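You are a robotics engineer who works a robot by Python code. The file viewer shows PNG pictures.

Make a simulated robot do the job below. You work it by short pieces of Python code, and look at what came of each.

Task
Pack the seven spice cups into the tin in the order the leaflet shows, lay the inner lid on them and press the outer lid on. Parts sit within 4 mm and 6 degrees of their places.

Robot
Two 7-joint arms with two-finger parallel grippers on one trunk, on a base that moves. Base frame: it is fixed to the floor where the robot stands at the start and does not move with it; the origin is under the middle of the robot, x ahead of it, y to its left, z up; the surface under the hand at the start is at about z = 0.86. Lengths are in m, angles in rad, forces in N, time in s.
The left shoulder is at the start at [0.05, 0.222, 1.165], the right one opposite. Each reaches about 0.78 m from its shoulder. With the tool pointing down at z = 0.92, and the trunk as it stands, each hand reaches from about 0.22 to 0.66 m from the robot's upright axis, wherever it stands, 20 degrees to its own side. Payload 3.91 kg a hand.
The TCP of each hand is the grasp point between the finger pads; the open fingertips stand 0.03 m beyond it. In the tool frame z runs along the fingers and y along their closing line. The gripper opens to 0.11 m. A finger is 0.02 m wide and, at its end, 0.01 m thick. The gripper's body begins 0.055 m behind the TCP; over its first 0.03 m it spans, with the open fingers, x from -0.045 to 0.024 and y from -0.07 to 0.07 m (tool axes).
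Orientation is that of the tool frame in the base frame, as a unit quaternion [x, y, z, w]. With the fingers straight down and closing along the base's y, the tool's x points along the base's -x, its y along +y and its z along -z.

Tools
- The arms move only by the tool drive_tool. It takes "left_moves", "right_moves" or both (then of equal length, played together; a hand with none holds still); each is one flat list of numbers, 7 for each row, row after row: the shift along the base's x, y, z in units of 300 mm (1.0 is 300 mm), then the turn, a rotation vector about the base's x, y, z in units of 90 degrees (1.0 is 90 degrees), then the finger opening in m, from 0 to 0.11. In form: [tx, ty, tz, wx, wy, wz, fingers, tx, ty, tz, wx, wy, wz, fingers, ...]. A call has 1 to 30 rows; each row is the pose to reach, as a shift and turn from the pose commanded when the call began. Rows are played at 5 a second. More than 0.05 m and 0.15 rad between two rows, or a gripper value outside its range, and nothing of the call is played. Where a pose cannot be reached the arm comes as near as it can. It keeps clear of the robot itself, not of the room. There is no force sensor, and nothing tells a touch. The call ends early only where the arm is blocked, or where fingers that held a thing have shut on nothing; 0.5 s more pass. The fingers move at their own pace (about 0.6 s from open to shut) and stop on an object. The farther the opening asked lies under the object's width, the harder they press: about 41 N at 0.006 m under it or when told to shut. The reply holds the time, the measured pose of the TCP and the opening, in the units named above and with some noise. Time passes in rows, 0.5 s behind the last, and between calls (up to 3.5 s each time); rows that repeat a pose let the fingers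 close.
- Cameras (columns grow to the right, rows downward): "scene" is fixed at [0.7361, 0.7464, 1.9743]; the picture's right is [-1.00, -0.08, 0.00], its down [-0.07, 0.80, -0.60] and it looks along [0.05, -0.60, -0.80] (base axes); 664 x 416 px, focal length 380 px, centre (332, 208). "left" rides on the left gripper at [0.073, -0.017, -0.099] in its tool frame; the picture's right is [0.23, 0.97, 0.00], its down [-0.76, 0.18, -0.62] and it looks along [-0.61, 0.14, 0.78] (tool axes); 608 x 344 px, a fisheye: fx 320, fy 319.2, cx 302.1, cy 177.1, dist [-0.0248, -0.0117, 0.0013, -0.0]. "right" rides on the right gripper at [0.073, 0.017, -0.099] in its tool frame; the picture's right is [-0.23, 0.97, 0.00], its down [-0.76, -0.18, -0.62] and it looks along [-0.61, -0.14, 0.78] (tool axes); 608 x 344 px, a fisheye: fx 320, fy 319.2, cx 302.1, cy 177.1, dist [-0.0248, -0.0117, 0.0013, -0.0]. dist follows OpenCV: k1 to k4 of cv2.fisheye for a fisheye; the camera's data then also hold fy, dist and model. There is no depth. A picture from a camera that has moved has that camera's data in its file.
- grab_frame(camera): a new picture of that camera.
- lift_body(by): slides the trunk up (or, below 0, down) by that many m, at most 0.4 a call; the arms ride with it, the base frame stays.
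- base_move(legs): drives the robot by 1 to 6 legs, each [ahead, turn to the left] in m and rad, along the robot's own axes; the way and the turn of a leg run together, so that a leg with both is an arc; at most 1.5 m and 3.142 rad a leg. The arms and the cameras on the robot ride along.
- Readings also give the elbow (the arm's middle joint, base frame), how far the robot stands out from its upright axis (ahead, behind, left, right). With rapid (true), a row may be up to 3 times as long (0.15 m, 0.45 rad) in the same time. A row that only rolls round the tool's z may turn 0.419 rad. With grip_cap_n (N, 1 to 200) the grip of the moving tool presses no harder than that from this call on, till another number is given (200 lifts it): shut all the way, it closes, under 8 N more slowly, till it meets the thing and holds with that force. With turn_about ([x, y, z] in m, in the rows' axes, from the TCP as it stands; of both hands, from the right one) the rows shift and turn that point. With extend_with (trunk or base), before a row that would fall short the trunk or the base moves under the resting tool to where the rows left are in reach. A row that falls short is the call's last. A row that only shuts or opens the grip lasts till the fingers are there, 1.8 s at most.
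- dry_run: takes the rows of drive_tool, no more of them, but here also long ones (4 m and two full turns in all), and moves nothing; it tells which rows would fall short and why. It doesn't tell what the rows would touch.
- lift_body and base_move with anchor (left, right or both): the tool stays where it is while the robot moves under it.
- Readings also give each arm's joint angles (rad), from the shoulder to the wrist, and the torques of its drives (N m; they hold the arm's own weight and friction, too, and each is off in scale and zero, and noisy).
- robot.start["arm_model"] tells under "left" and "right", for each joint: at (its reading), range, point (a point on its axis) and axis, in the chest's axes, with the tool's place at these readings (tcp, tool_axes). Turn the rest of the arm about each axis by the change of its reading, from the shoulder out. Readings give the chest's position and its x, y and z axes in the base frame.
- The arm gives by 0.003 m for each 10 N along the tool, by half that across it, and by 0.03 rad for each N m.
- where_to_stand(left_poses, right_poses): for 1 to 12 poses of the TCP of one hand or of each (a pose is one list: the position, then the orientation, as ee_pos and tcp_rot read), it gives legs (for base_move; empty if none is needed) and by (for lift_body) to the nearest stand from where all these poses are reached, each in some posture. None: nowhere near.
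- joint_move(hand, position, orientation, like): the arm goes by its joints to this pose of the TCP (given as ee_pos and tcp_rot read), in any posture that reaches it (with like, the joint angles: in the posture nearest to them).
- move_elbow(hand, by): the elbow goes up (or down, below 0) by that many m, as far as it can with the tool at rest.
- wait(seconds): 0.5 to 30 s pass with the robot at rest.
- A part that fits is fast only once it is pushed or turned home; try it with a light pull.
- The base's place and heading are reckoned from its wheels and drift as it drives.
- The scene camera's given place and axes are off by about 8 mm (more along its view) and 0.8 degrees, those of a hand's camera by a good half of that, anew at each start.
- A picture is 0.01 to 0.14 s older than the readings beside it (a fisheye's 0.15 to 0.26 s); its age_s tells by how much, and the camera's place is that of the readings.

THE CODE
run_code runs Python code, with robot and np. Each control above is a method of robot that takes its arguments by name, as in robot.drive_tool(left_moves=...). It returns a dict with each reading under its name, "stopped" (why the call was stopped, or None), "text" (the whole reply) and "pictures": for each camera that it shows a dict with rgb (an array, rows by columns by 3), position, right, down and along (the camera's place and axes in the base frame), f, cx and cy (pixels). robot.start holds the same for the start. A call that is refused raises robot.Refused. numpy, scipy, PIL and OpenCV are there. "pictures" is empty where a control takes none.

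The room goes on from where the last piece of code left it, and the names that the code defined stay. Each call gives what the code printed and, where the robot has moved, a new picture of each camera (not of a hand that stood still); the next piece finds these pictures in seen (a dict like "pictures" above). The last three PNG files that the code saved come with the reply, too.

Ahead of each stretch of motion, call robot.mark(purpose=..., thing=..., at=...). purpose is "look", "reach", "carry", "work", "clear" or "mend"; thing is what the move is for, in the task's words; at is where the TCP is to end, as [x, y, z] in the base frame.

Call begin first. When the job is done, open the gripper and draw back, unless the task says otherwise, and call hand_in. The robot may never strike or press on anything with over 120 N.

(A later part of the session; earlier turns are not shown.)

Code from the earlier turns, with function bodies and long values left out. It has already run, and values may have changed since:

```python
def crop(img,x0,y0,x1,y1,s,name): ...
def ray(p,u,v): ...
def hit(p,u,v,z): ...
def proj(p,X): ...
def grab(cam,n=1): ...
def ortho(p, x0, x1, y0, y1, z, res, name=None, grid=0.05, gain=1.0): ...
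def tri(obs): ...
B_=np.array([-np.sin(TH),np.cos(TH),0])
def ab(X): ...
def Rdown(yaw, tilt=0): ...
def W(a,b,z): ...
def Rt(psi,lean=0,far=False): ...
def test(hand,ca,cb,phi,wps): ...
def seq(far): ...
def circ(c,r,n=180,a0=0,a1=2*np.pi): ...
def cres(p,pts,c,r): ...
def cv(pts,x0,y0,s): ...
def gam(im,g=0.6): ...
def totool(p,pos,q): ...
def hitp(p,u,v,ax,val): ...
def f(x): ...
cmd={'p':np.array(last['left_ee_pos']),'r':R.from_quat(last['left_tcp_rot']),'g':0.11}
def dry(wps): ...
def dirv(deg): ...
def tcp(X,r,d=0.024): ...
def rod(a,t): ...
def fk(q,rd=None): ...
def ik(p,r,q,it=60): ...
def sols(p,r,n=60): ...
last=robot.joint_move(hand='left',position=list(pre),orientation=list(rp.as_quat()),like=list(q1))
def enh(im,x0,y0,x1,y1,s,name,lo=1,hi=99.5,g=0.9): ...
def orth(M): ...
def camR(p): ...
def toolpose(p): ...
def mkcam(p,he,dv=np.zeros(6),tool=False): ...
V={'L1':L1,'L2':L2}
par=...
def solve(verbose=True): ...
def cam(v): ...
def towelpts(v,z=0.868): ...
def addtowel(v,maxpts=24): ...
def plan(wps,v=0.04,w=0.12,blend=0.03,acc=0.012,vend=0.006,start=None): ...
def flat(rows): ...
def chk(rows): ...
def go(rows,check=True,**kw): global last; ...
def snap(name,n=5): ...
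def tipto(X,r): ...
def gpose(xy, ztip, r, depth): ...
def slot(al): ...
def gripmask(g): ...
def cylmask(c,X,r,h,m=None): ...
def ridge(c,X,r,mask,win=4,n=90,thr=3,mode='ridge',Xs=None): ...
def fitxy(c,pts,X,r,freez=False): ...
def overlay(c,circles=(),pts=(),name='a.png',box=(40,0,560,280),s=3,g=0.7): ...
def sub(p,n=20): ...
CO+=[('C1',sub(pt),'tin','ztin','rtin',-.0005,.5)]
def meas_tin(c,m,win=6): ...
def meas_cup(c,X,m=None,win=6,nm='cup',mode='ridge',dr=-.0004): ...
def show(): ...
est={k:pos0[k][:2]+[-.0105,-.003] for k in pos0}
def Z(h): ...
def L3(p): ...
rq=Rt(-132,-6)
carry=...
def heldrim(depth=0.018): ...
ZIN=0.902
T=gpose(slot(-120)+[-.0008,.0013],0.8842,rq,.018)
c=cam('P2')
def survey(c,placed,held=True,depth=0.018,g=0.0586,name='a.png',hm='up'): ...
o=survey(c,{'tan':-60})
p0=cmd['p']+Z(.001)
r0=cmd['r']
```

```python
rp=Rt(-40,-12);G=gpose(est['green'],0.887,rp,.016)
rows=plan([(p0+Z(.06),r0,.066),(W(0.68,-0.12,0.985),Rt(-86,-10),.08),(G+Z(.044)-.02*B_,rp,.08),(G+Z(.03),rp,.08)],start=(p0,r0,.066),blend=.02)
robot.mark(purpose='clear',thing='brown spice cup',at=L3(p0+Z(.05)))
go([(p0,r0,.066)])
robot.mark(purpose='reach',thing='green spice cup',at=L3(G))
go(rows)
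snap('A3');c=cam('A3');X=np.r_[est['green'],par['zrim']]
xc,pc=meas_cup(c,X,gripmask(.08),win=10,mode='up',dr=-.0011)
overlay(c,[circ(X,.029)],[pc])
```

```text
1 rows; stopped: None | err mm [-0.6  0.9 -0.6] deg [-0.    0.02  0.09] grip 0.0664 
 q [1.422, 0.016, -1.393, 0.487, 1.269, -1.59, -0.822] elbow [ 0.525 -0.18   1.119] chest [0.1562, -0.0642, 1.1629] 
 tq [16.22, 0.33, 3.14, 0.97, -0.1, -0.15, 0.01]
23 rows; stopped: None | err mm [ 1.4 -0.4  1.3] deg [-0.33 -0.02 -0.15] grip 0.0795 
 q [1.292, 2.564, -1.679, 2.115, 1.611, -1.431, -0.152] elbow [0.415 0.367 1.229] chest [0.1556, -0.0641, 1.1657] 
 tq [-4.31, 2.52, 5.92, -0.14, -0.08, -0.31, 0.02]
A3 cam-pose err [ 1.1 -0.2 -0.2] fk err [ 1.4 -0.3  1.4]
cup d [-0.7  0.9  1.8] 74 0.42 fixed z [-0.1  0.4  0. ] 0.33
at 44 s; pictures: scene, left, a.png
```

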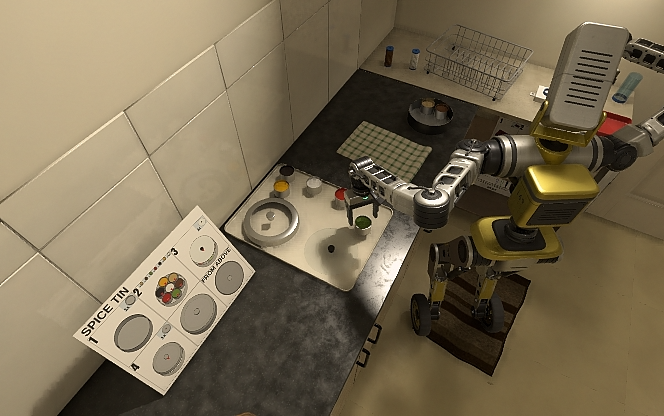

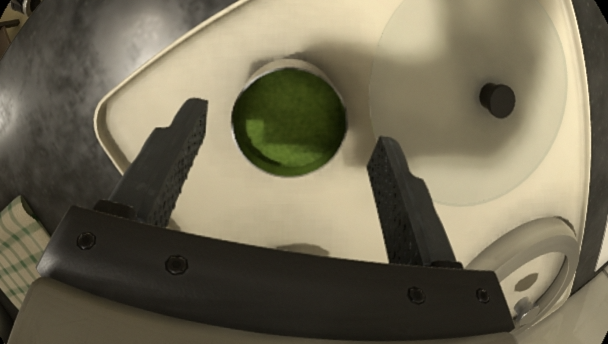

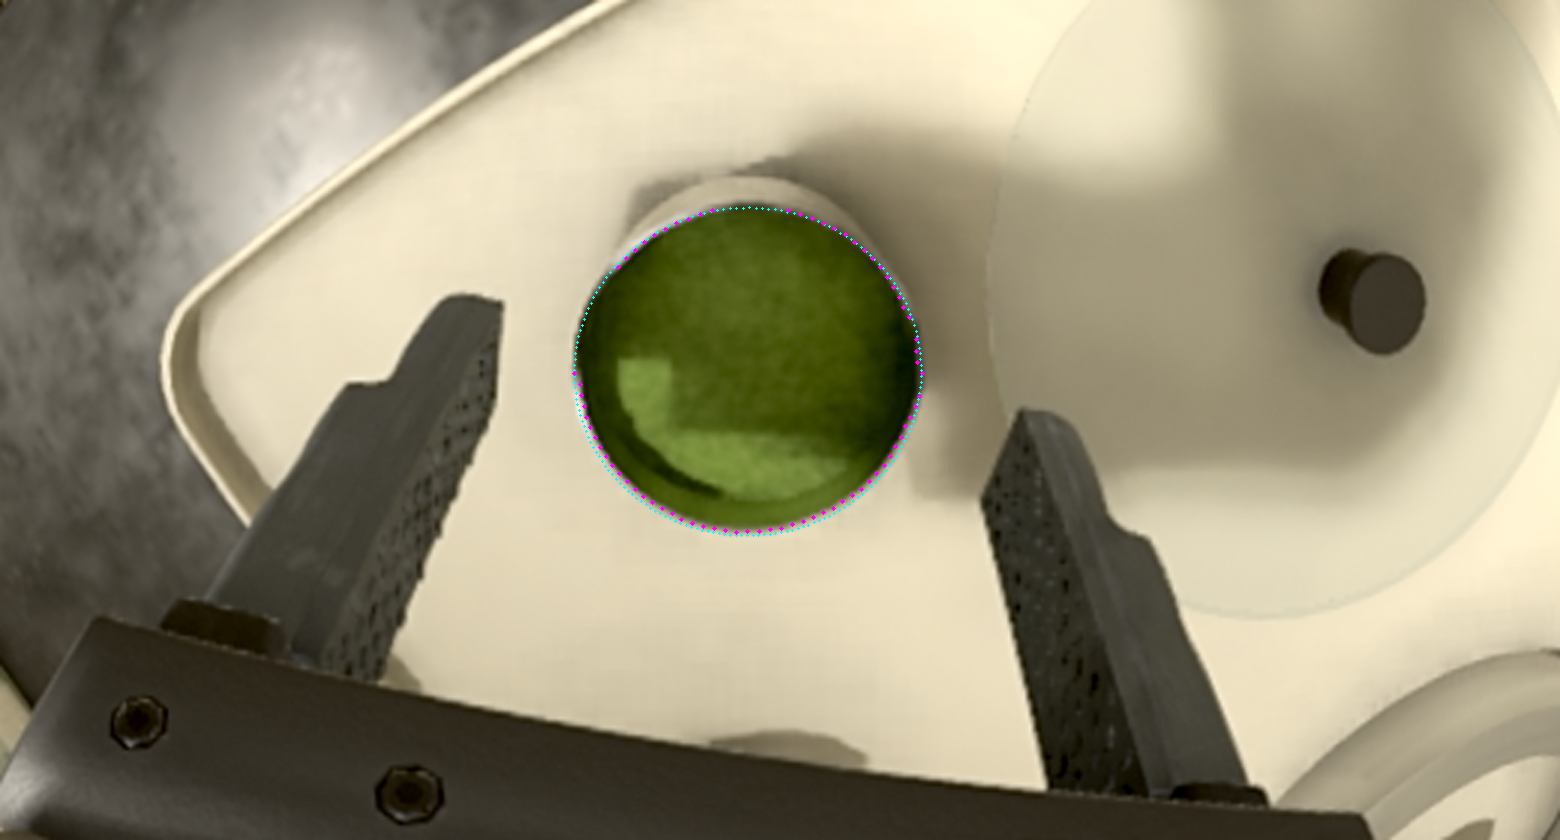

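```python
est['green']=est['green']+[-.0007,.0006];G=gpose(est['green'],0.887,rp,.016)
go(plan([(G,rp,0.072)])+[(G,rp,0.05)])
snap('G3')
rq=Rt(-14,-12);T=gpose(slot(180),0.885,rq,.016)
for am in(0.66,0.69,0.72):
    carry=plan([(G+Z(.03),rp,0.05),(G+Z(.05)-0.06*B_,rp,0.05),(W(am,-0.1,G[2]+0.075),Rt(-27,-12),0.05),(T+Z(.07),rq,0.05)],blend=0.02)
    t=chk(carry+[(T,rq,.05)]);print(am,len(carry),t[:150])
    if 'every' in t:break
```

```text
4 rows; stopped: None | err mm [ 1.5  0.6 -0.6] deg [-0.23 -0.07 -0.22] grip 0.0581 
 q [1.309, 2.529, -1.787, 2.101, 1.548, -1.354, -0.133] elbow [0.425 0.368 1.221] chest [0.1556, -0.064, 1.1657] 
 tq [-3.93, 2.83, 5.39, -0.08, -0.1, -0.25, 0.0]
G3 cam-pose err [ 0.5  1.  -0.2] fk err [0.8 0.7 1. ]
0.66 21 every row is in reach
at 46 s; pictures: scene, left
```

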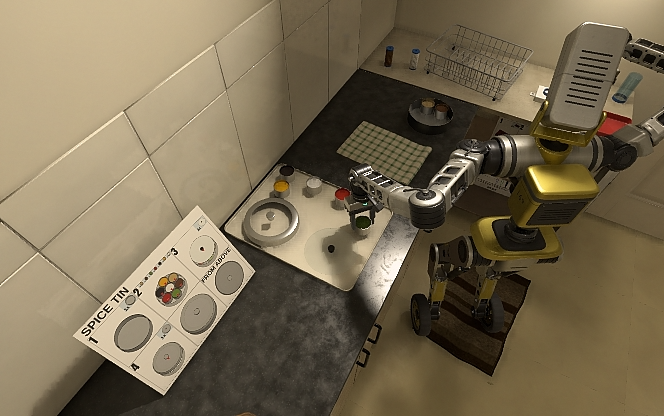

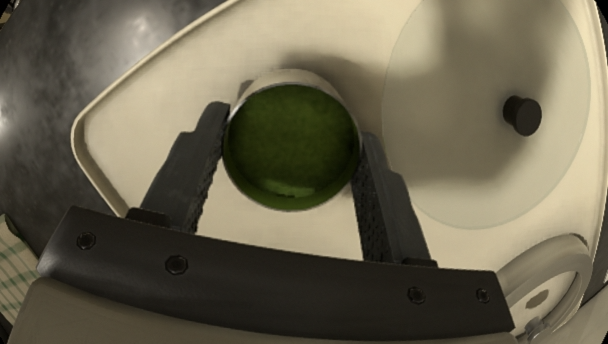

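```python
robot.mark(purpose='carry',thing='green spice cup',at=L3(T))
go(carry)
snap('C3');c=cam('C3');o=survey(c,{'tan':-60,'brown':-120},depth=.016)
```

```text
21 rows; stopped: None | err mm [-0.5  0.8 -0.3] deg [-0.24 -0.03 -0.07] grip 0.0581 
 q [1.442, 0.344, -1.278, 1.012, 1.541, -1.745, 1.435] elbow [ 0.605 -0.121  1.129] chest [0.1556, -0.0641, 1.1658] 
 tq [15.08, 0.87, 6.27, 1.44, 0.19, 0.06, 0.03]
C3 cam-pose err [-1.5 -0.2 -0.7] fk err [0.3 0.1 1. ]
held d [-1.4 -0.2  0.2] 64 0.23 fixed z [-1.4 -0.2  0. ] 0.23
tin d [0.2 0.6 0. ] 90 0.17 free z [ 0.2  0.7 -0.7] 0.09
tan d [-0.  -0.6 -0.2] 9 0.14 fixed z [-0.1 -0.5  0. ] 0.14
brown d [-3.2  1.8  1.2] 14 0.08 fixed z [-3.   0.7  0. ] 0.15
at 50 s; pictures: scene, left, a.png
```

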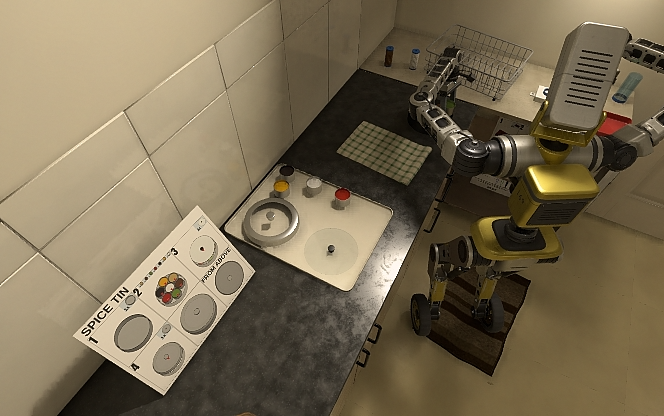

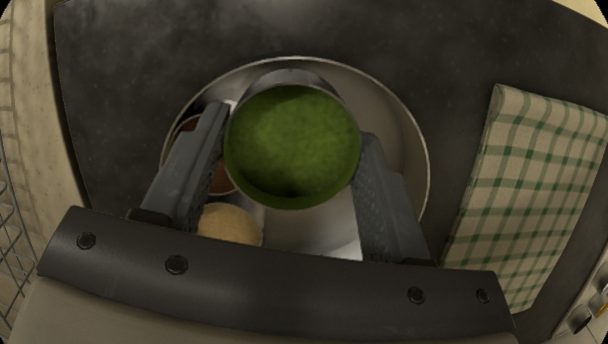

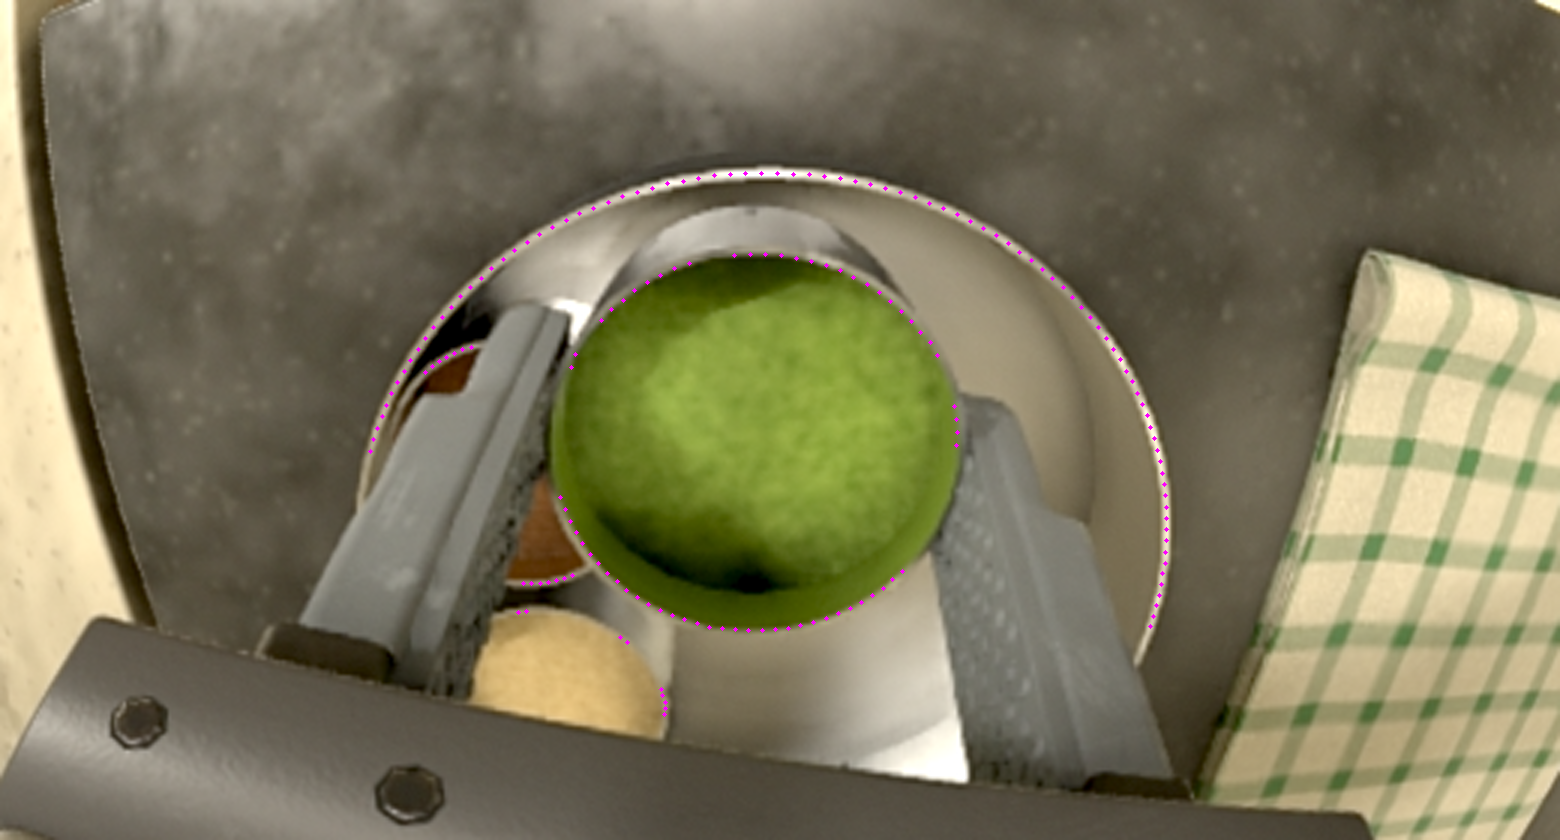

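```python
CO.append(('C3',sub(o['tinpts']),'tin','ztin','rtin',-.0005,.5));addtowel('C3',16);solve(False);show()
def clear(p,r,g,nbs,ztop=ZIN):
    pts=np.array([[x,s*(g/2+y*(0.0095 if z>0.001 else 0.015)),z] for s in(-1,1) for x in np.linspace(-.01,.01,5) for y in(0,.5,1) for z in np.linspace(-.01,.03,41)])
    Pw=r.apply(pts)+p
    a=Pw[Pw[:,2]<par['ztin'][0]+.001];wall=(par['rtin'][0]-.0012-np.linalg.norm(a[:,:2]-par['tin'],axis=1)).min() if len(a) else 9
    b=Pw[Pw[:,2]<ztop+.001]
    return np.round(np.array([wall]+[(np.linalg.norm(b[:,:2]-n,axis=1).min()-.0295) if len(b) else 9 for n in nbs])*1000,1)
def polar(x,t,al):
    d=np.array(x)[:2]-np.array(t)[:2]
    return np.round([d@dirv(al)[:2]*1000,d@dirv(al+90)[:2]*1000],1)
for v,pl in(('C2',{'tan':-60}),('P2',{'tan':-60}),('C3',{'tan':-60,'brown':-120})):
    sv=dict(cmd);cmd.update(p=V[v]['cmd'][0],r=V[v]['cmd'][1]);o=survey(cam(v),pl,depth=.016);cmd.update(sv)
    print(v,{k:polar(o[k],o['tin'],al) for k,al in pl.items()})
br=slot(-120)+[-.003,0]
for psi in(-10,-14,-18,-22):
    r_=Rt(psi,-12);print(psi,clear(gpose(slot(179.5),0.885,r_,.016),r_,.065,[br]))
```

```text
{'he': array([ 0.0013,  0.0043,  0.0032, -0.0016, -0.0015, -0.0032]), 'zc': array([0.8575]), 'ztin': array([0.9076]), 'rtin': array([0.0958]), 'tin': array([ 0.4078, -0.6117]), 'zrim': array([0.9032]), 'ztray': array([0.8623]), 'rcup': array([0.0292])}
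held d [ 0.2 -0.8  1.3] 81 0.23 fixed z [-0.5 -1.   0. ] 0.32
tin d [-0.  -0.1  0. ] 54 0.11 free z [-0.2 -0.2 -0.2] 0.08
tan d [ 0.5 -1.4  1.3] 47 0.2 fixed z [ 0.6 -2.   0. ] 0.24
C2 {'tan': array([63.4,  0.4])}
held d [-1.2 -0.   3. ] 82 0.17 fixed z [-3.1 -1.6  0. ] 0.34
tin d [ 0. -0.  0.] 74 0.11 free z [ 0. -0. -0.] 0.11
tan d [ 0.5 -1.2  0.5] 55 0.15 fixed z [ 0.5 -1.5  0. ] 0.16
P2 {'tan': array([63.3,  0.4])}
held d [-1.4 -0.   0.6] 64 0.22 fixed z [-1.2 -0.1  0. ] 0.21
tin d [0. 0. 0.] 89 0.09 free z [ 0.  0. -0.] 0.09
tan d [-0.3 -1.3  0.5] 8 0.16 fixed z [-0.  -1.4  0. ] 0.16
brown d [-3.3  1.   1.6] 14 0.08 fixed z [-3.  -0.4  0. ] 0.18
C3 {'tan': array([63.2, -0.4]), 'brown': array([64.1, -2.7])}
-10 [ 5.1 -3.1]
-14 [ 3.3 -0.5]
-18 [1.5 2.3]
-22 [-0.1  5.2]
at 50 s; pictures: a.png
```

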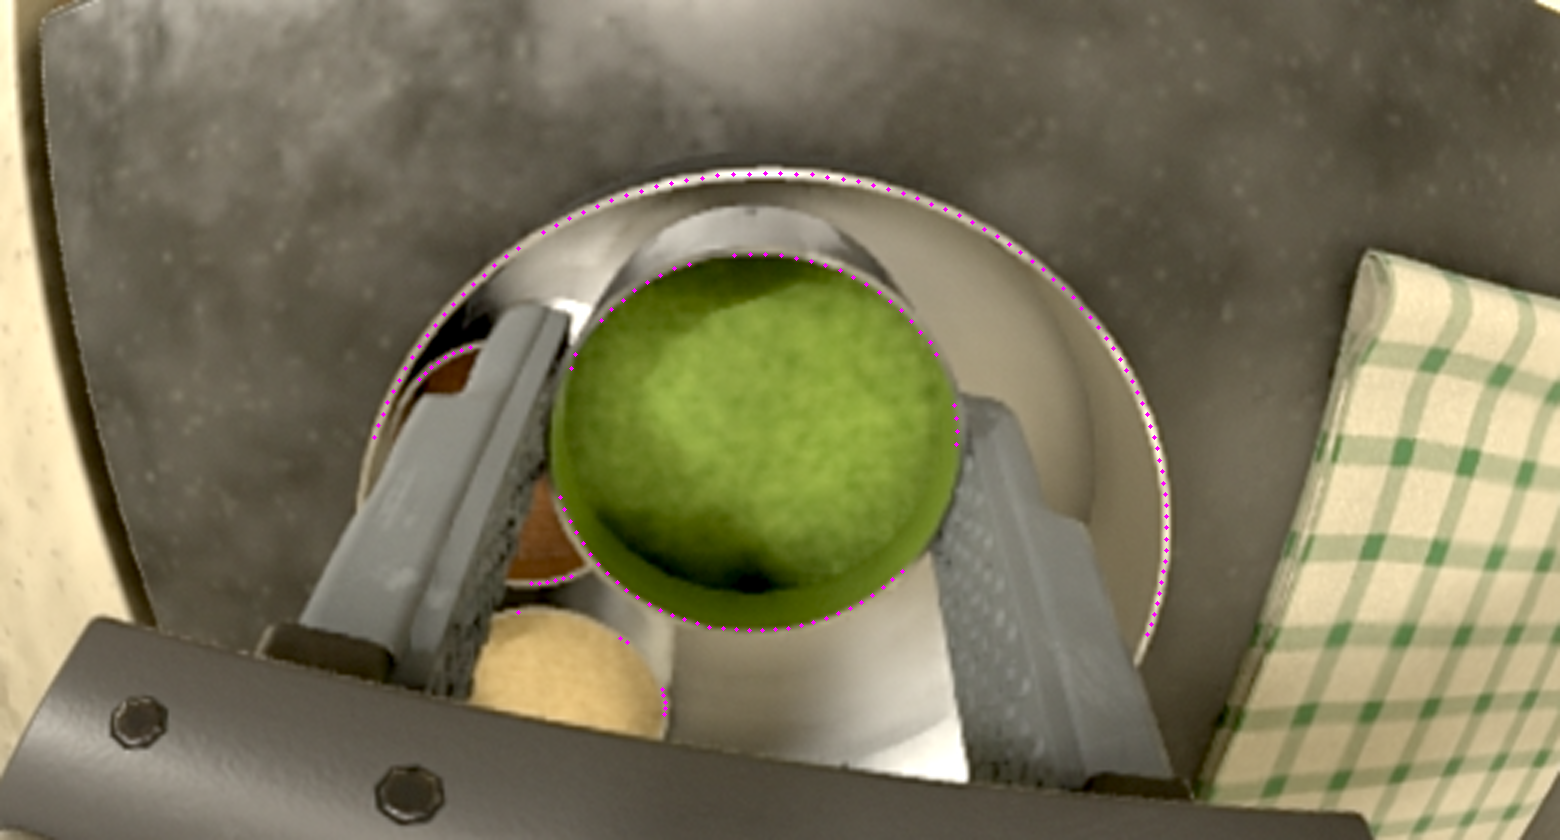

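```python
rq=Rt(-17,-12);T=gpose(slot(179.1)+[.0012,0],0.8855,rq,.016)
go(plan([(T+Z(.05),rq,0.05),(T,rq,0.05)],v=0.022,blend=0.008,vend=0.003,acc=0.008))
snap('P3');c=cam('P3');o=survey(c,{'tan':-60,'brown':-120},depth=.016)
def rep(o,pl,hal=None):
    print({k:polar(o[k],o['tin'],al or 0) for k,al in pl.items() if k in o}, 'held',polar(o['held'],o['tin'],hal) if hal is not None else '')
rep(o,{'tan':-60,'brown':-120},180)
```

```text
6 rows; stopped: None | err mm [ 0.1  0.2 -0.2] deg [-0.05  0.02 -0.04] grip 0.0581 
 q [1.344, 0.337, -1.342, 0.983, 1.513, -1.625, 1.344] elbow [ 0.599 -0.115  1.104] chest [0.1556, -0.0636, 1.1658] 
 tq [14.56, -0.13, 4.86, 0.99, -0.12, 0.43, 0.0]
P3 cam-pose err [-1.3  1.3  0.6] fk err [-0.9  1.1  1.7]
held d [-1.2  1.5  1.6] 65 0.17 fixed z [-0.9  1.2  0. ] 0.33
tin d [1.3 0.7 0. ] 73 0.26 free z [1.2 0.6 0.5] 0.17
tan not seen
brown d [-1.9  1.2  0.5] 26 0.1 fixed z [-1.8  0.9  0. ] 0.15
{'brown': array([64.3, -2.3])} held [63.5 -1.2]
at 52 s; pictures: scene, left, a.png
```

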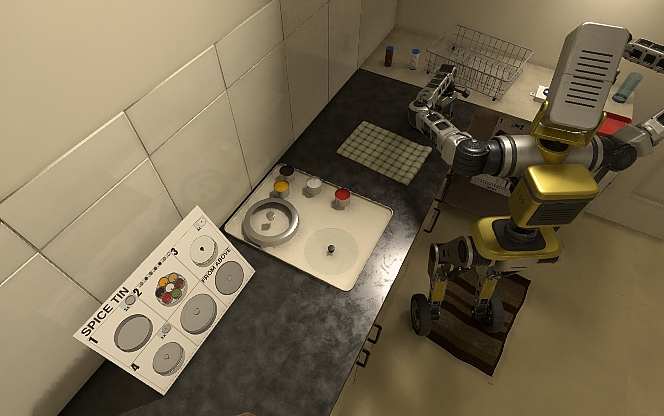

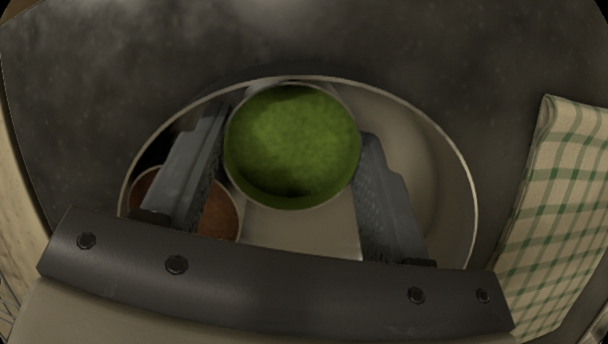

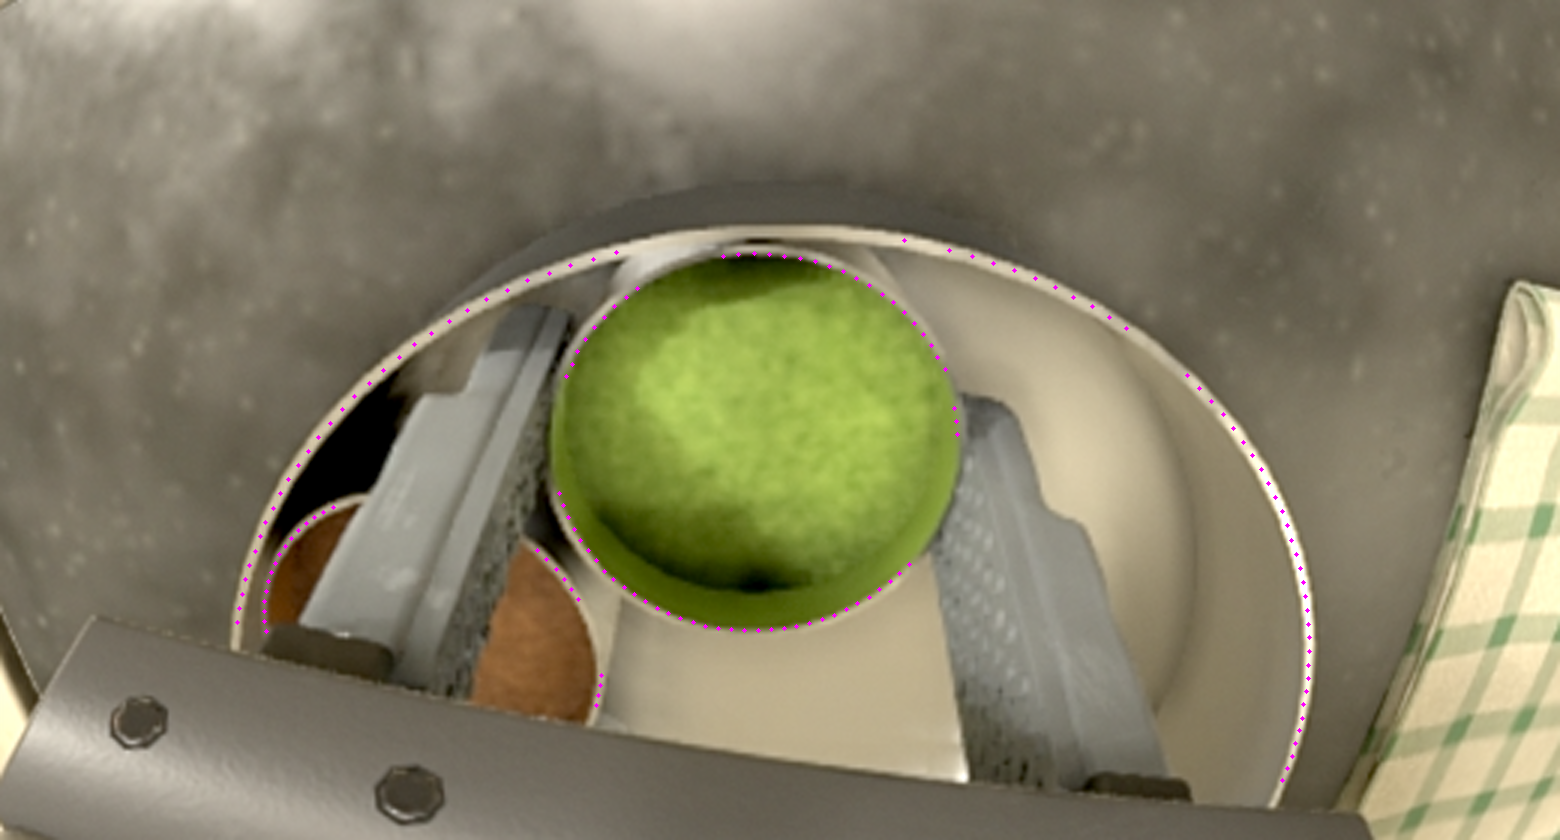

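```python
br=par['tin']+.0643*dirv(-120)[:2]-.0023*dirv(-30)[:2];gr=par['tin']+.0635*dirv(180)[:2]-.0012*dirv(270)[:2]
for psi in(-17,-14,-12,-11,-10):
    r_=Rt(psi,-12);print(psi,clear(gpose(gr,0.886,r_,.016),r_,.065,[br]))
r0=Rt(-11,-12);p0=gpose(slot(179.1)+[.0012,0],0.886,r0,.016)
robot.mark(purpose='clear',thing='green spice cup',at=L3(p0+Z(.05)))
go([(p0,r0,.065)])
snap('Q3');c=cam('Q3');o=survey(c,{'brown':-120},depth=.016,g=.065);rep(o,{'brown':-120},180)
```

```text
-17 [0.8 3. ]
-14 [2.2 0.8]
-12 [ 3.1 -0.5]
-11 [ 3.6 -1.2]
-10 [ 4.1 -1.8]
1 rows; stopped: None | err mm [-0.3 -0.6 -1. ] deg [0.09 0.   0.04] grip 0.0649 
 q [1.335, 0.354, -1.328, 1.009, 1.508, -1.609, 1.457] elbow [ 0.605 -0.118  1.1  ] chest [0.1555, -0.064, 1.1657] 
 tq [14.93, 1.13, 5.68, 1.81, 0.17, -0.02, -0.06]
Q3 cam-pose err [-2.2 -0.4 -0.4] fk err [-1.   0.1  1.2]
held d [-2.2 -0.1  0.8] 76 0.25 fixed z [-2.  -0.2  0. ] 0.25
tin d [ 0.7 -0.1  0. ] 75 0.24 free z [ 0.7 -0.1  0. ] 0.24
brown d [-1.7  0.1  0.7] 31 0.14 fixed z [-1.5 -0.2  0. ] 0.21
{'brown': array([63.8, -1.6])} held [63.6 -0.3]
at 53 s; pictures: scene, left, a.png
```

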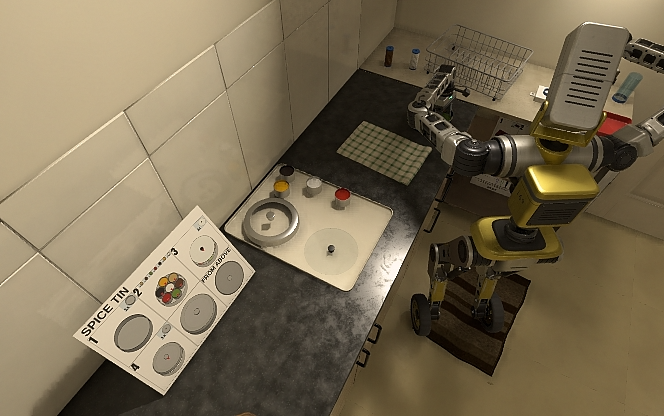

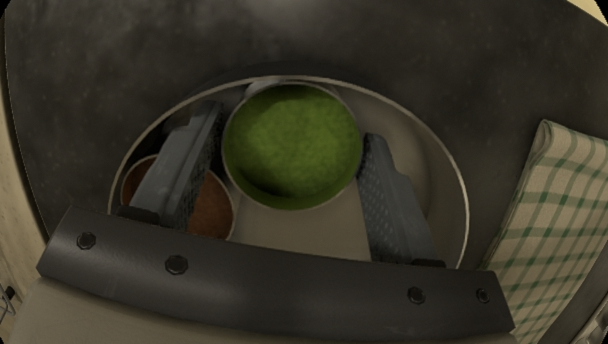

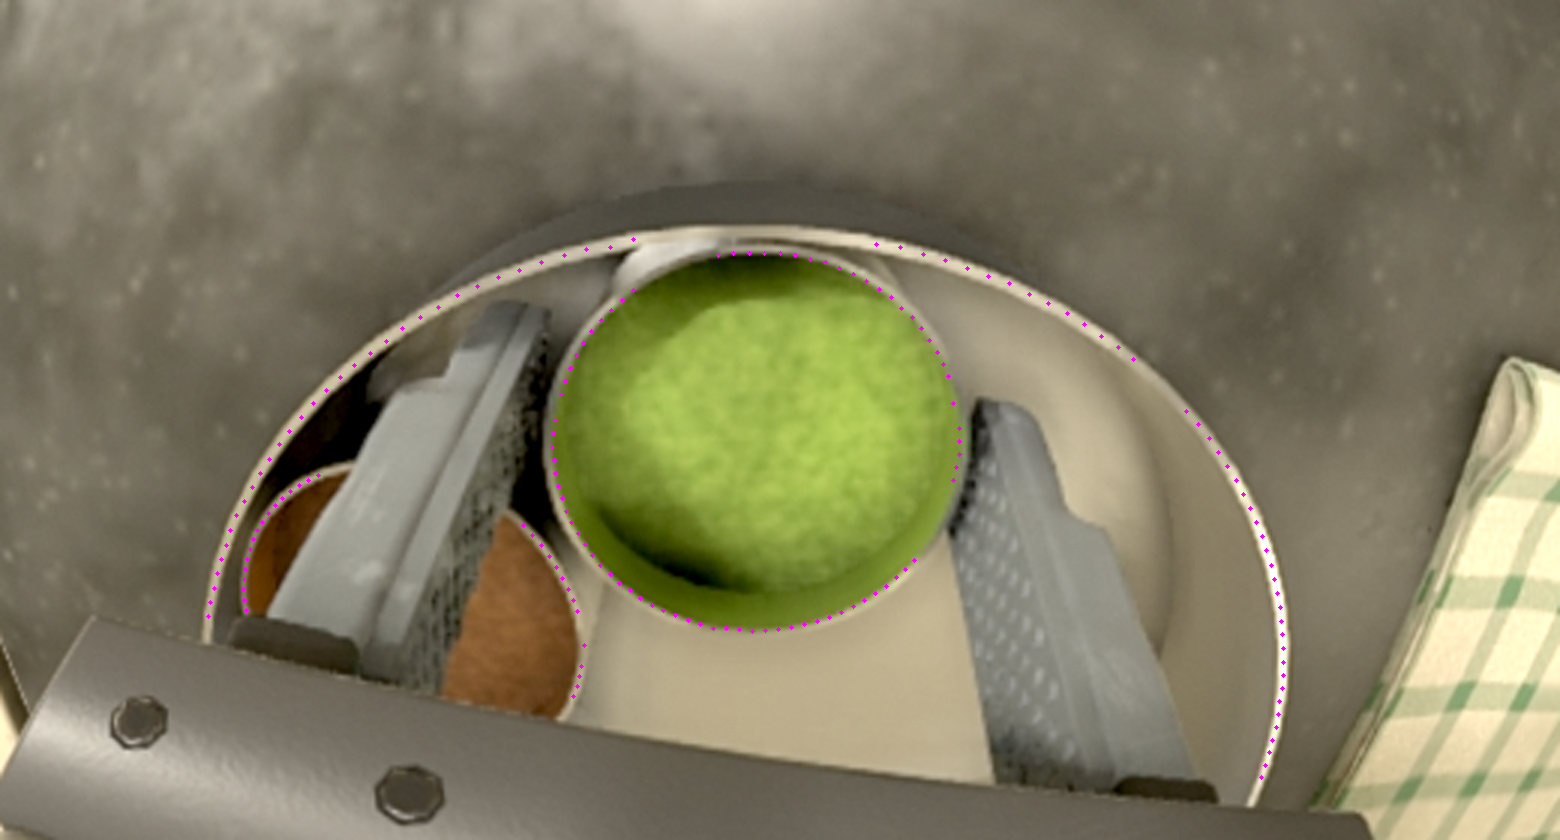

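```python
for k in('red','white','black','yellow'): est[k]=par[k].copy()
rp=Rt(-35,0);G=gpose(est['red'],0.887,rp,.016)
rq=Rt(-76,0);T=gpose(slot(119.5),0.8855,rq,.016)
rows=plan([(cmd['p']+Z(.05),cmd['r'],.065),(W(0.72,-0.1,0.985),Rt(-25,-5),.08),(G+Z(.06),rp,.08),(G+Z(.03),rp,.08)],blend=.02)
print(dry([x[:2] for x in rows[::2]]+[(G,rp),(G+Z(.06),rp),(W(0.72,-0.1,0.99),Rt(-55,0)),(T+Z(.07),rq),(T,rq)]))
robot.mark(purpose='reach',thing='red spice cup',at=L3(G))
go(rows)
snap('A4');c=cam('A4');X=np.r_[est['red'],par['zrim']]
xc,pc=meas_cup(c,X,gripmask(.08),win=8,mode='up',dr=-.0011)
overlay(c,[circ(X,.029)],[pc])
```

```text
every row is in reach
21 rows; stopped: None | err mm [-1.6  0.5  0.2] deg [ 0.11  0.2  -0.02] grip 0.0811 
 q [1.293, 2.244, -1.581, 1.874, 1.67, -1.307, 0.019] elbow [0.505 0.346 1.21 ] chest [0.1556, -0.064, 1.1659] 
 tq [-1.33, 3.63, 6.78, -0.7, -0.05, -0.02, 0.02]
A4 cam-pose err [-2.3  1.   0.2] fk err [-1.2  1.   0.8]
cup d [-2.8  1.7  1.8] 84 0.55 fixed z [-2.1  0.9  0. ] 0.43
at 57 s; pictures: scene, left, a.png
```

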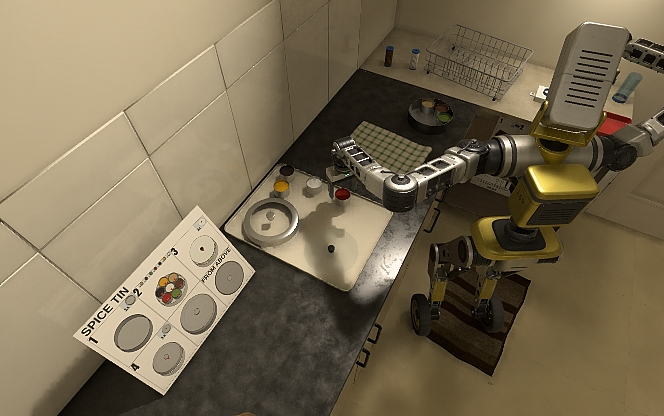

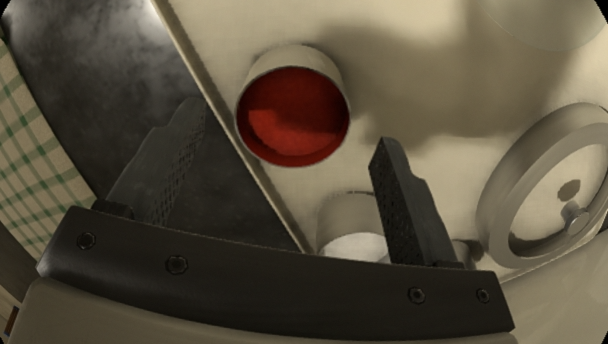

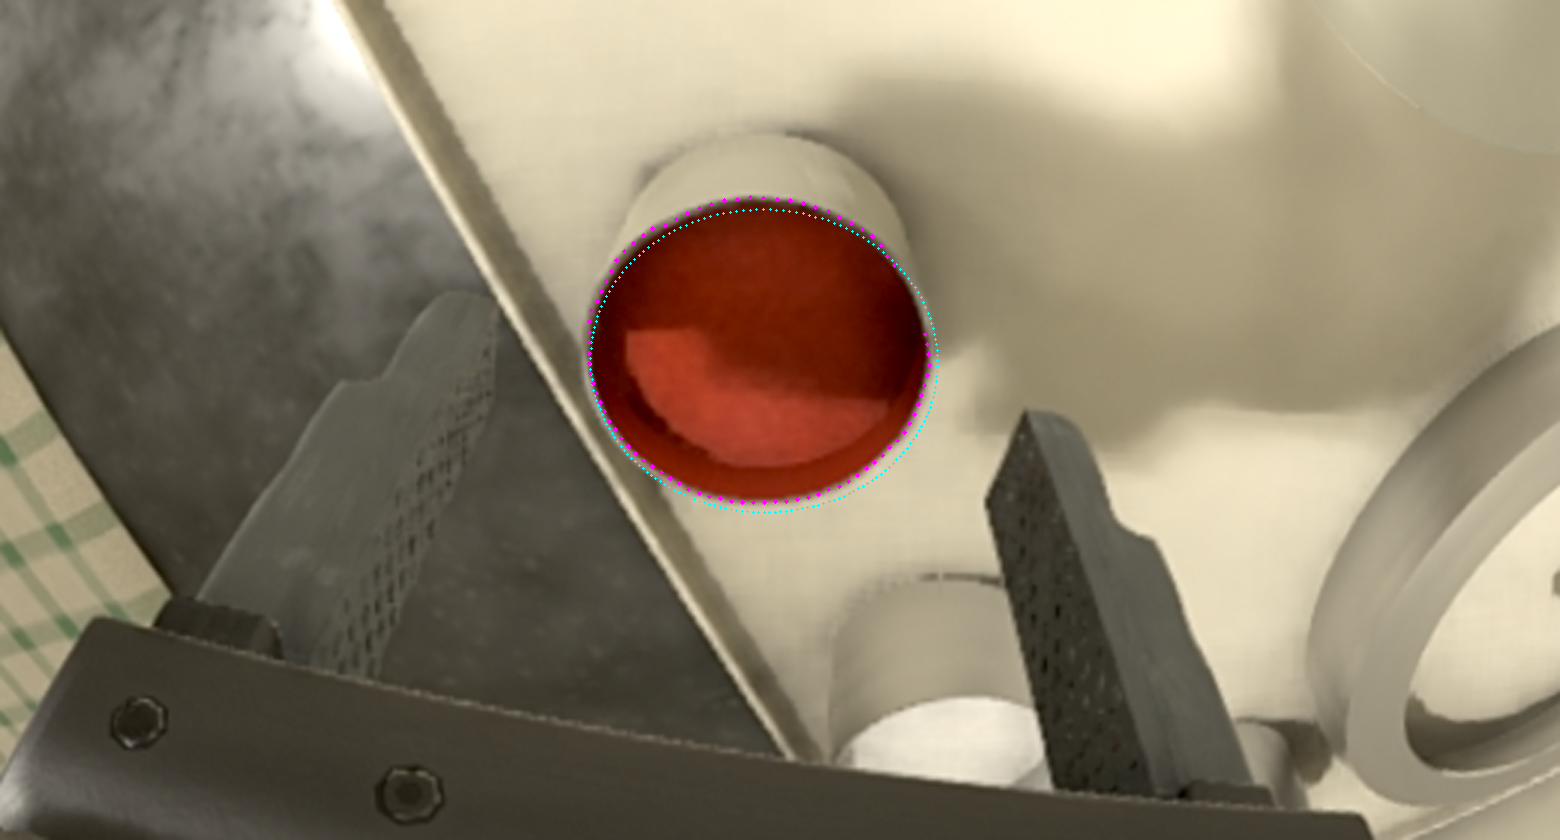

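```python
go(plan([(G,rp,0.072)])+[(G,rp,0.05)])
assert 0.056<last['left_grip_width']<0.061
snap('G4')
carry=plan([(G+Z(.06),rp,0.05),(W(0.70,-0.1,G[2]+0.078),Rt(-55,0),0.05),(T+Z(.07),rq,0.05)],blend=0.025)
t=chk(carry+[(T,rq,.05)]);print(t);assert 'every' in t
robot.mark(purpose='carry',thing='red spice cup',at=L3(T))
go(carry)
PL={'tan':-60,'brown':-120,'green':180}
snap('C4');c=cam('C4');o=survey(c,PL,depth=.016);rep(o,PL,120)
```

```text
4 rows; stopped: None | err mm [-0.5  0.5 -0.4] deg [-0.1   0.06 -0.02] grip 0.0579 
 q [1.325, 2.218, -1.689, 1.857, 1.63, -1.227, 0.023] elbow [0.511 0.347 1.205] chest [0.1563, -0.0646, 1.165] 
 tq [-1.3, 3.4, 6.77, -0.05, -0.07, -0.09, 0.05]
G4 cam-pose err [-0.6  0.5  0.7] fk err [ 0.1  0.7 -0.3]
every row is in reach
19 rows; stopped: None | err mm [-0.1  0.3 -0.4] deg [-0.41 -0.05 -0.02] grip 0.0579 
 q [1.419, 0.585, -1.3, 1.44, 1.412, -1.735, 0.511] elbow [ 0.641 -0.06   1.131] chest [0.1554, -0.0635, 1.1626] 
 tq [13.51, 1.01, 7.18, 1.18, -0.02, 0.06, 0.02]
C4 cam-pose err [-0.7  0.4  0.3] fk err [-0.6  0.6 -2. ]
held d [-0.6 -0.   1.8] 80 0.32 fixed z [-0.6 -0.8  0. ] 0.39
tin d [-0.5 -1.2  0. ] 85 0.18 free z [-0.5 -1.1  0.4] 0.13
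tan d [-0.2 -2.1  0.7] 26 0.1 fixed z [-0.2 -2.8  0. ] 0.12
brown d [-1.7  0.9  1.7] 33 0.12 fixed z [-2. -1.  0.] 0.17
green d [-0.8  0.9 -0.2] 18 0.06 fixed z [-0.7  1.   0. ] 0.06
{'tan': array([62.9,  0.2]), 'brown': array([61.8, -2.5]), 'green': array([63.1, -1.7])} held [63.2 -0.5]
at 63 s; pictures: scene, left, a.png
```

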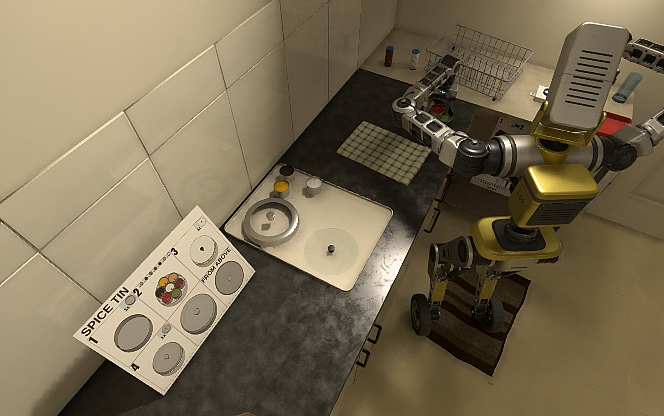

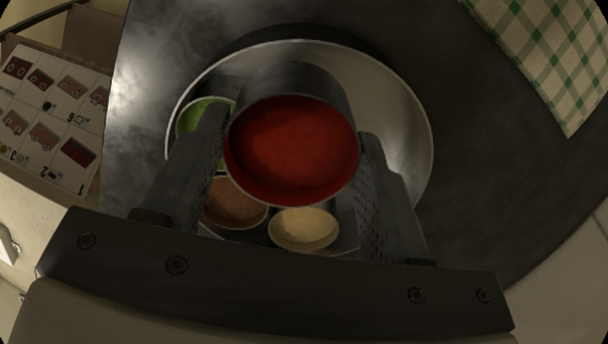

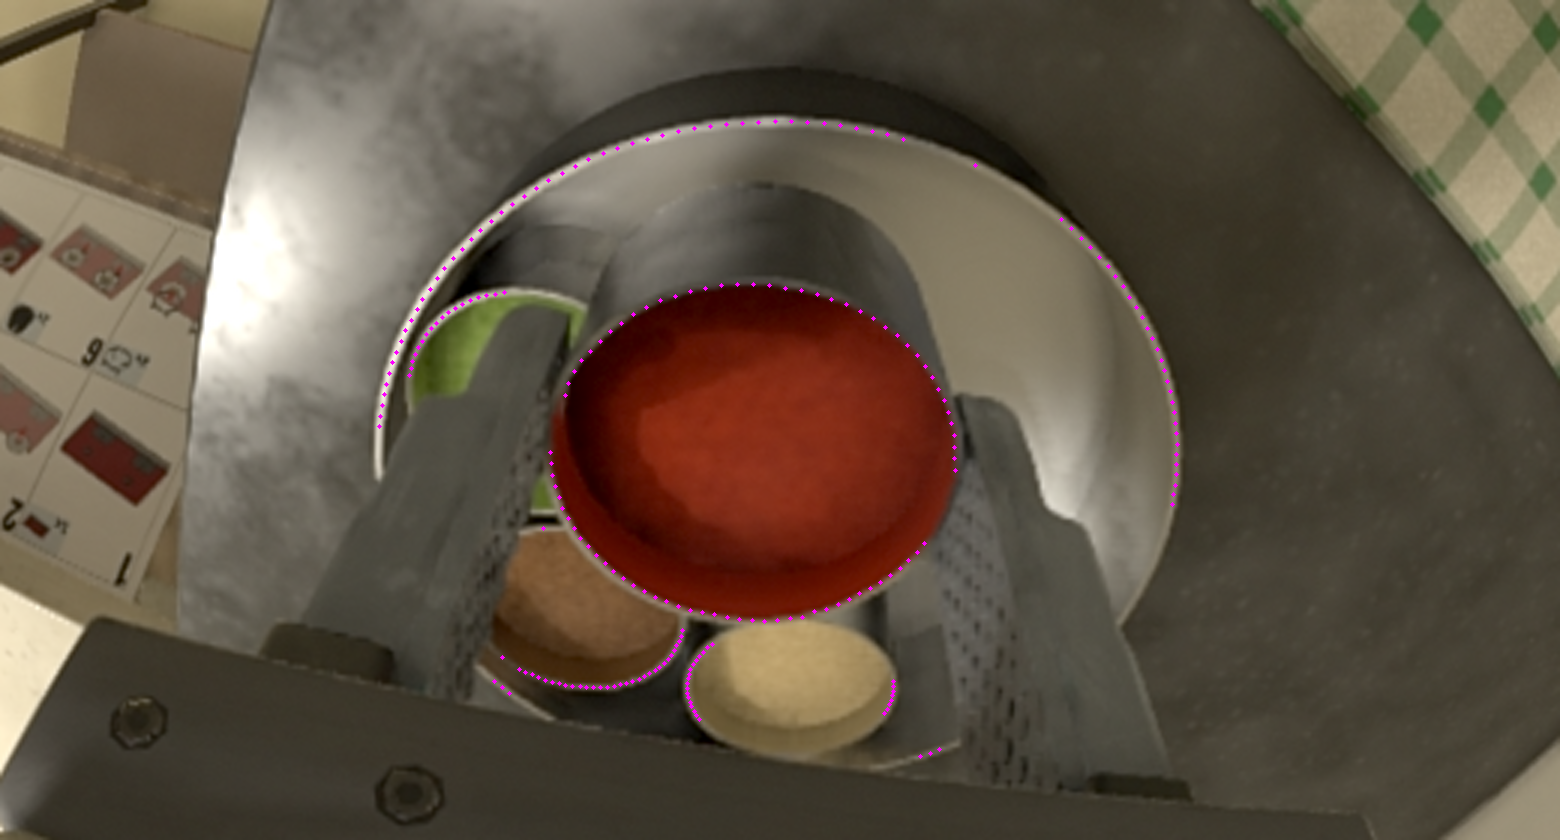

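```python
CO.append(('C4',sub(o['tinpts']),'tin','ztin','rtin',-.0005,.5))
gr=par['tin']+.0633*dirv(180)[:2]-.0015*dirv(270)[:2]
rq=Rt(-77,0);T=gpose(slot(119.3)+[0,-.0006],0.8855,rq,.016);print(clear(T,rq,.065,[gr]))
go(plan([(T+Z(.05),rq,0.05),(T,rq,0.05)],v=0.022,blend=0.008,vend=0.003,acc=0.008))
snap('P4');c=cam('P4');o=survey(c,PL,depth=.016);rep(o,PL,120)
print(ab(np.r_[est['black'],0]),ab(np.r_[est['yellow'],0]),ab(np.r_[est['white'],0]))
print('wall',ab(hit(cam('L1'),560,152,0.858)),ab(hit(cam('L1'),470,211,0.858)),ab(hit(cam('L2'),50,171,0.858)),ab(hit(cam('L2'),500,248,0.858)))
for lean in(6,8,10,12):
    r1=Rt(44,lean);Gb=gpose(est['black'],0.887,r1,.016);Tb=gpose(slot(59.3),0.885,r1,.016)
    print(lean,dry([(cmd['p']+Z(.06),cmd['r']),(W(0.84,-0.08,0.99),Rt(-15,lean)),(Gb+Z(.06),r1),(Gb,r1),(Gb+Z(.06),r1),(W(0.84,-0.08,0.99),r1),(Tb+Z(.07),r1),(Tb,r1)])[:150])
```

```text
[3.7 3.8]
6 rows; stopped: None | err mm [ 0.6 -0.2  0.7] deg [ 0.23 -0.1  -0.07] grip 0.0579 
 q [1.299, 0.576, -1.337, 1.407, 1.33, -1.614, 0.471] elbow [ 0.642 -0.06   1.098] chest [0.1553, -0.0634, 1.1627] 
 tq [12.78, 0.56, 5.95, 0.64, -0.04, 0.01, 0.0]
P4 cam-pose err [-0.5 -0.4  0.8] fk err [-0.5 -0.2 -0.4]
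held d [-0.3 -0.9  2. ] 78 0.22 fixed z [-0.8 -2.1  0. ] 0.41
tin d [-0.  -1.7  0. ] 66 0.5 free z [-0.2 -1.6  1. ] 0.13
tan not seen
brown not seen
green d [0.  1.1 1. ] 34 0.11 fixed z [-0.3  0.5  0. ] 0.28
{'green': array([63.1, -2.5])} held [62.1 -0.4]
[0.984 0.201 0.   ] [0.96  0.274 0.   ] [0.863 0.2   0.   ]
wall [1.086 0.09  0.858] [ 1.068 -0.11   0.858] [ 1.07  -0.092  0.858] [1.065 0.689 0.858]
6 left hand would fall short: row 3, 4, 5 (row 3: the arm is stretched; short by 0.014 m and 0.035 rad; another posture of the arm reaches the last pose
8 left hand would fall short: row 3, 4 (row 3: the arm is stretched; short by 0.005 m and 0.017 rad; another posture of the arm reaches the last pose; w
10 every row is in reach
12 every row is in reach
at 65 s; pictures: scene, left, a.png
```

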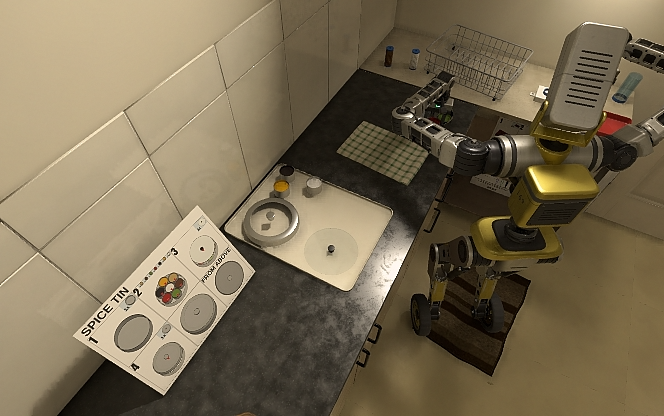

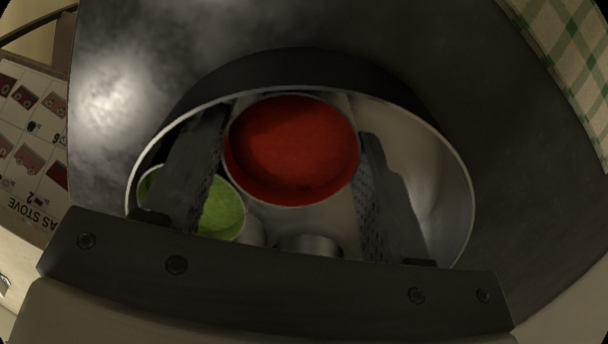

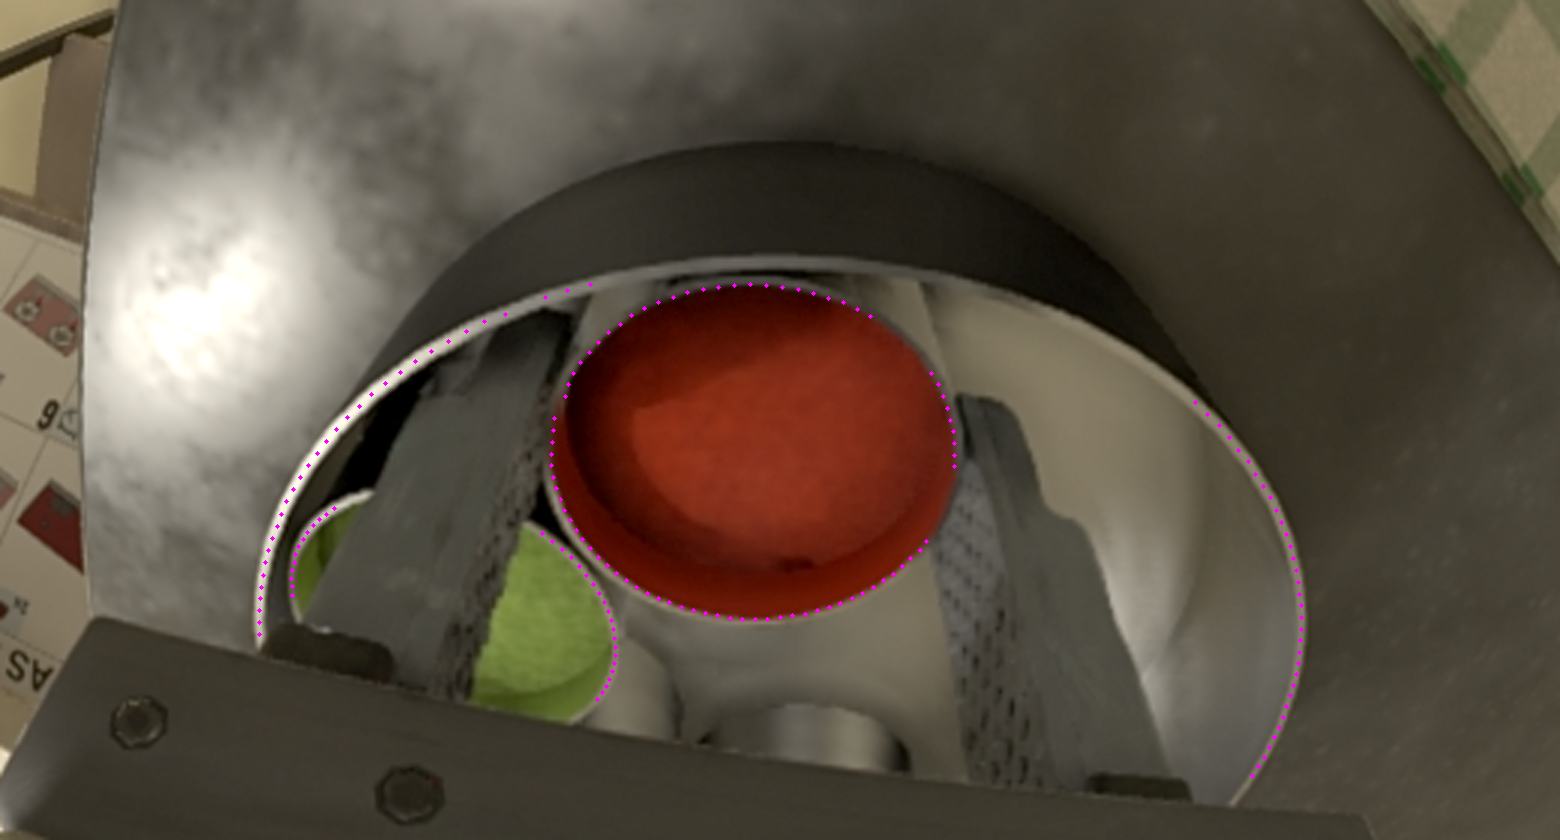

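```python
p0=cmd['p'].copy();r0=cmd['r']
rp=Rt(-12,11);G=gpose(est['black'],0.887,rp,.016)
rq=Rt(42,11);T=gpose(slot(59.2),0.8855,rq,.016)
rows=plan([(p0+Z(.055),r0,.065),(W(0.82,-0.05,0.985),Rt(-30,9),.074),(G+Z(.06),rp,.074),(G+Z(.032),rp,.074)],start=(p0,r0,.065),blend=.02)
t=dry([x[:2] for x in rows[::2]]+[(G,rp),(G+Z(.06),rp),(W(0.82,-0.07,0.99),Rt(15,11)),(T+Z(.07),rq),(T,rq)]);print(len(rows),t);assert 'every' in t
robot.mark(purpose='clear',thing='red spice cup',at=L3(p0+Z(.05)))
go([(p0,r0,.065)])
robot.mark(purpose='reach',thing='black spice cup',at=L3(G))
go(rows)
snap('A5');c=cam('A5');X=np.r_[est['black'],par['zrim']]
xc,pc=meas_cup(c,X,gripmask(.074),win=8,mode='up',dr=-.0011)
overlay(c,[circ(X,.029),circ(np.r_[est['yellow'],par['zrim']],.029),circ(np.r_[est['white'],par['zrim']],.029)],[pc])
```

```text
22 every row is in reach
1 rows; stopped: None | err mm [-0.5 -1.  -0.4] deg [ 0.31 -0.19 -0.07] grip 0.0653 
 q [1.297, 0.574, -1.339, 1.405, 1.33, -1.614, 0.471] elbow [ 0.639 -0.059  1.096] chest [0.1553, -0.0636, 1.1626] 
 tq [13.33, 1.27, 6.71, 1.37, 0.02, 0.03, -0.01]
22 rows; stopped: None | err mm [-0.9 -0.3  0.2] deg [-0.09 -0.07 -0.02] grip 0.074 
 q [1.061, 1.503, -1.136, 0.546, 1.649, -1.312, -0.166] elbow [0.658 0.203 1.153] chest [0.1553, -0.0635, 1.1626] 
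 tq [4.31, 8.21, 3.71, -0.25, 0.12, 0.23, 0.01]
A5 cam-pose err [-1.8 -0.2  0.3] fk err [-1.7  0.4 -1.9]
cup d [-1.9  0.5  1.8] 90 0.18 fixed z [-0.9  0.   0. ] 0.35
at 70 s; pictures: scene, left, a.png
```

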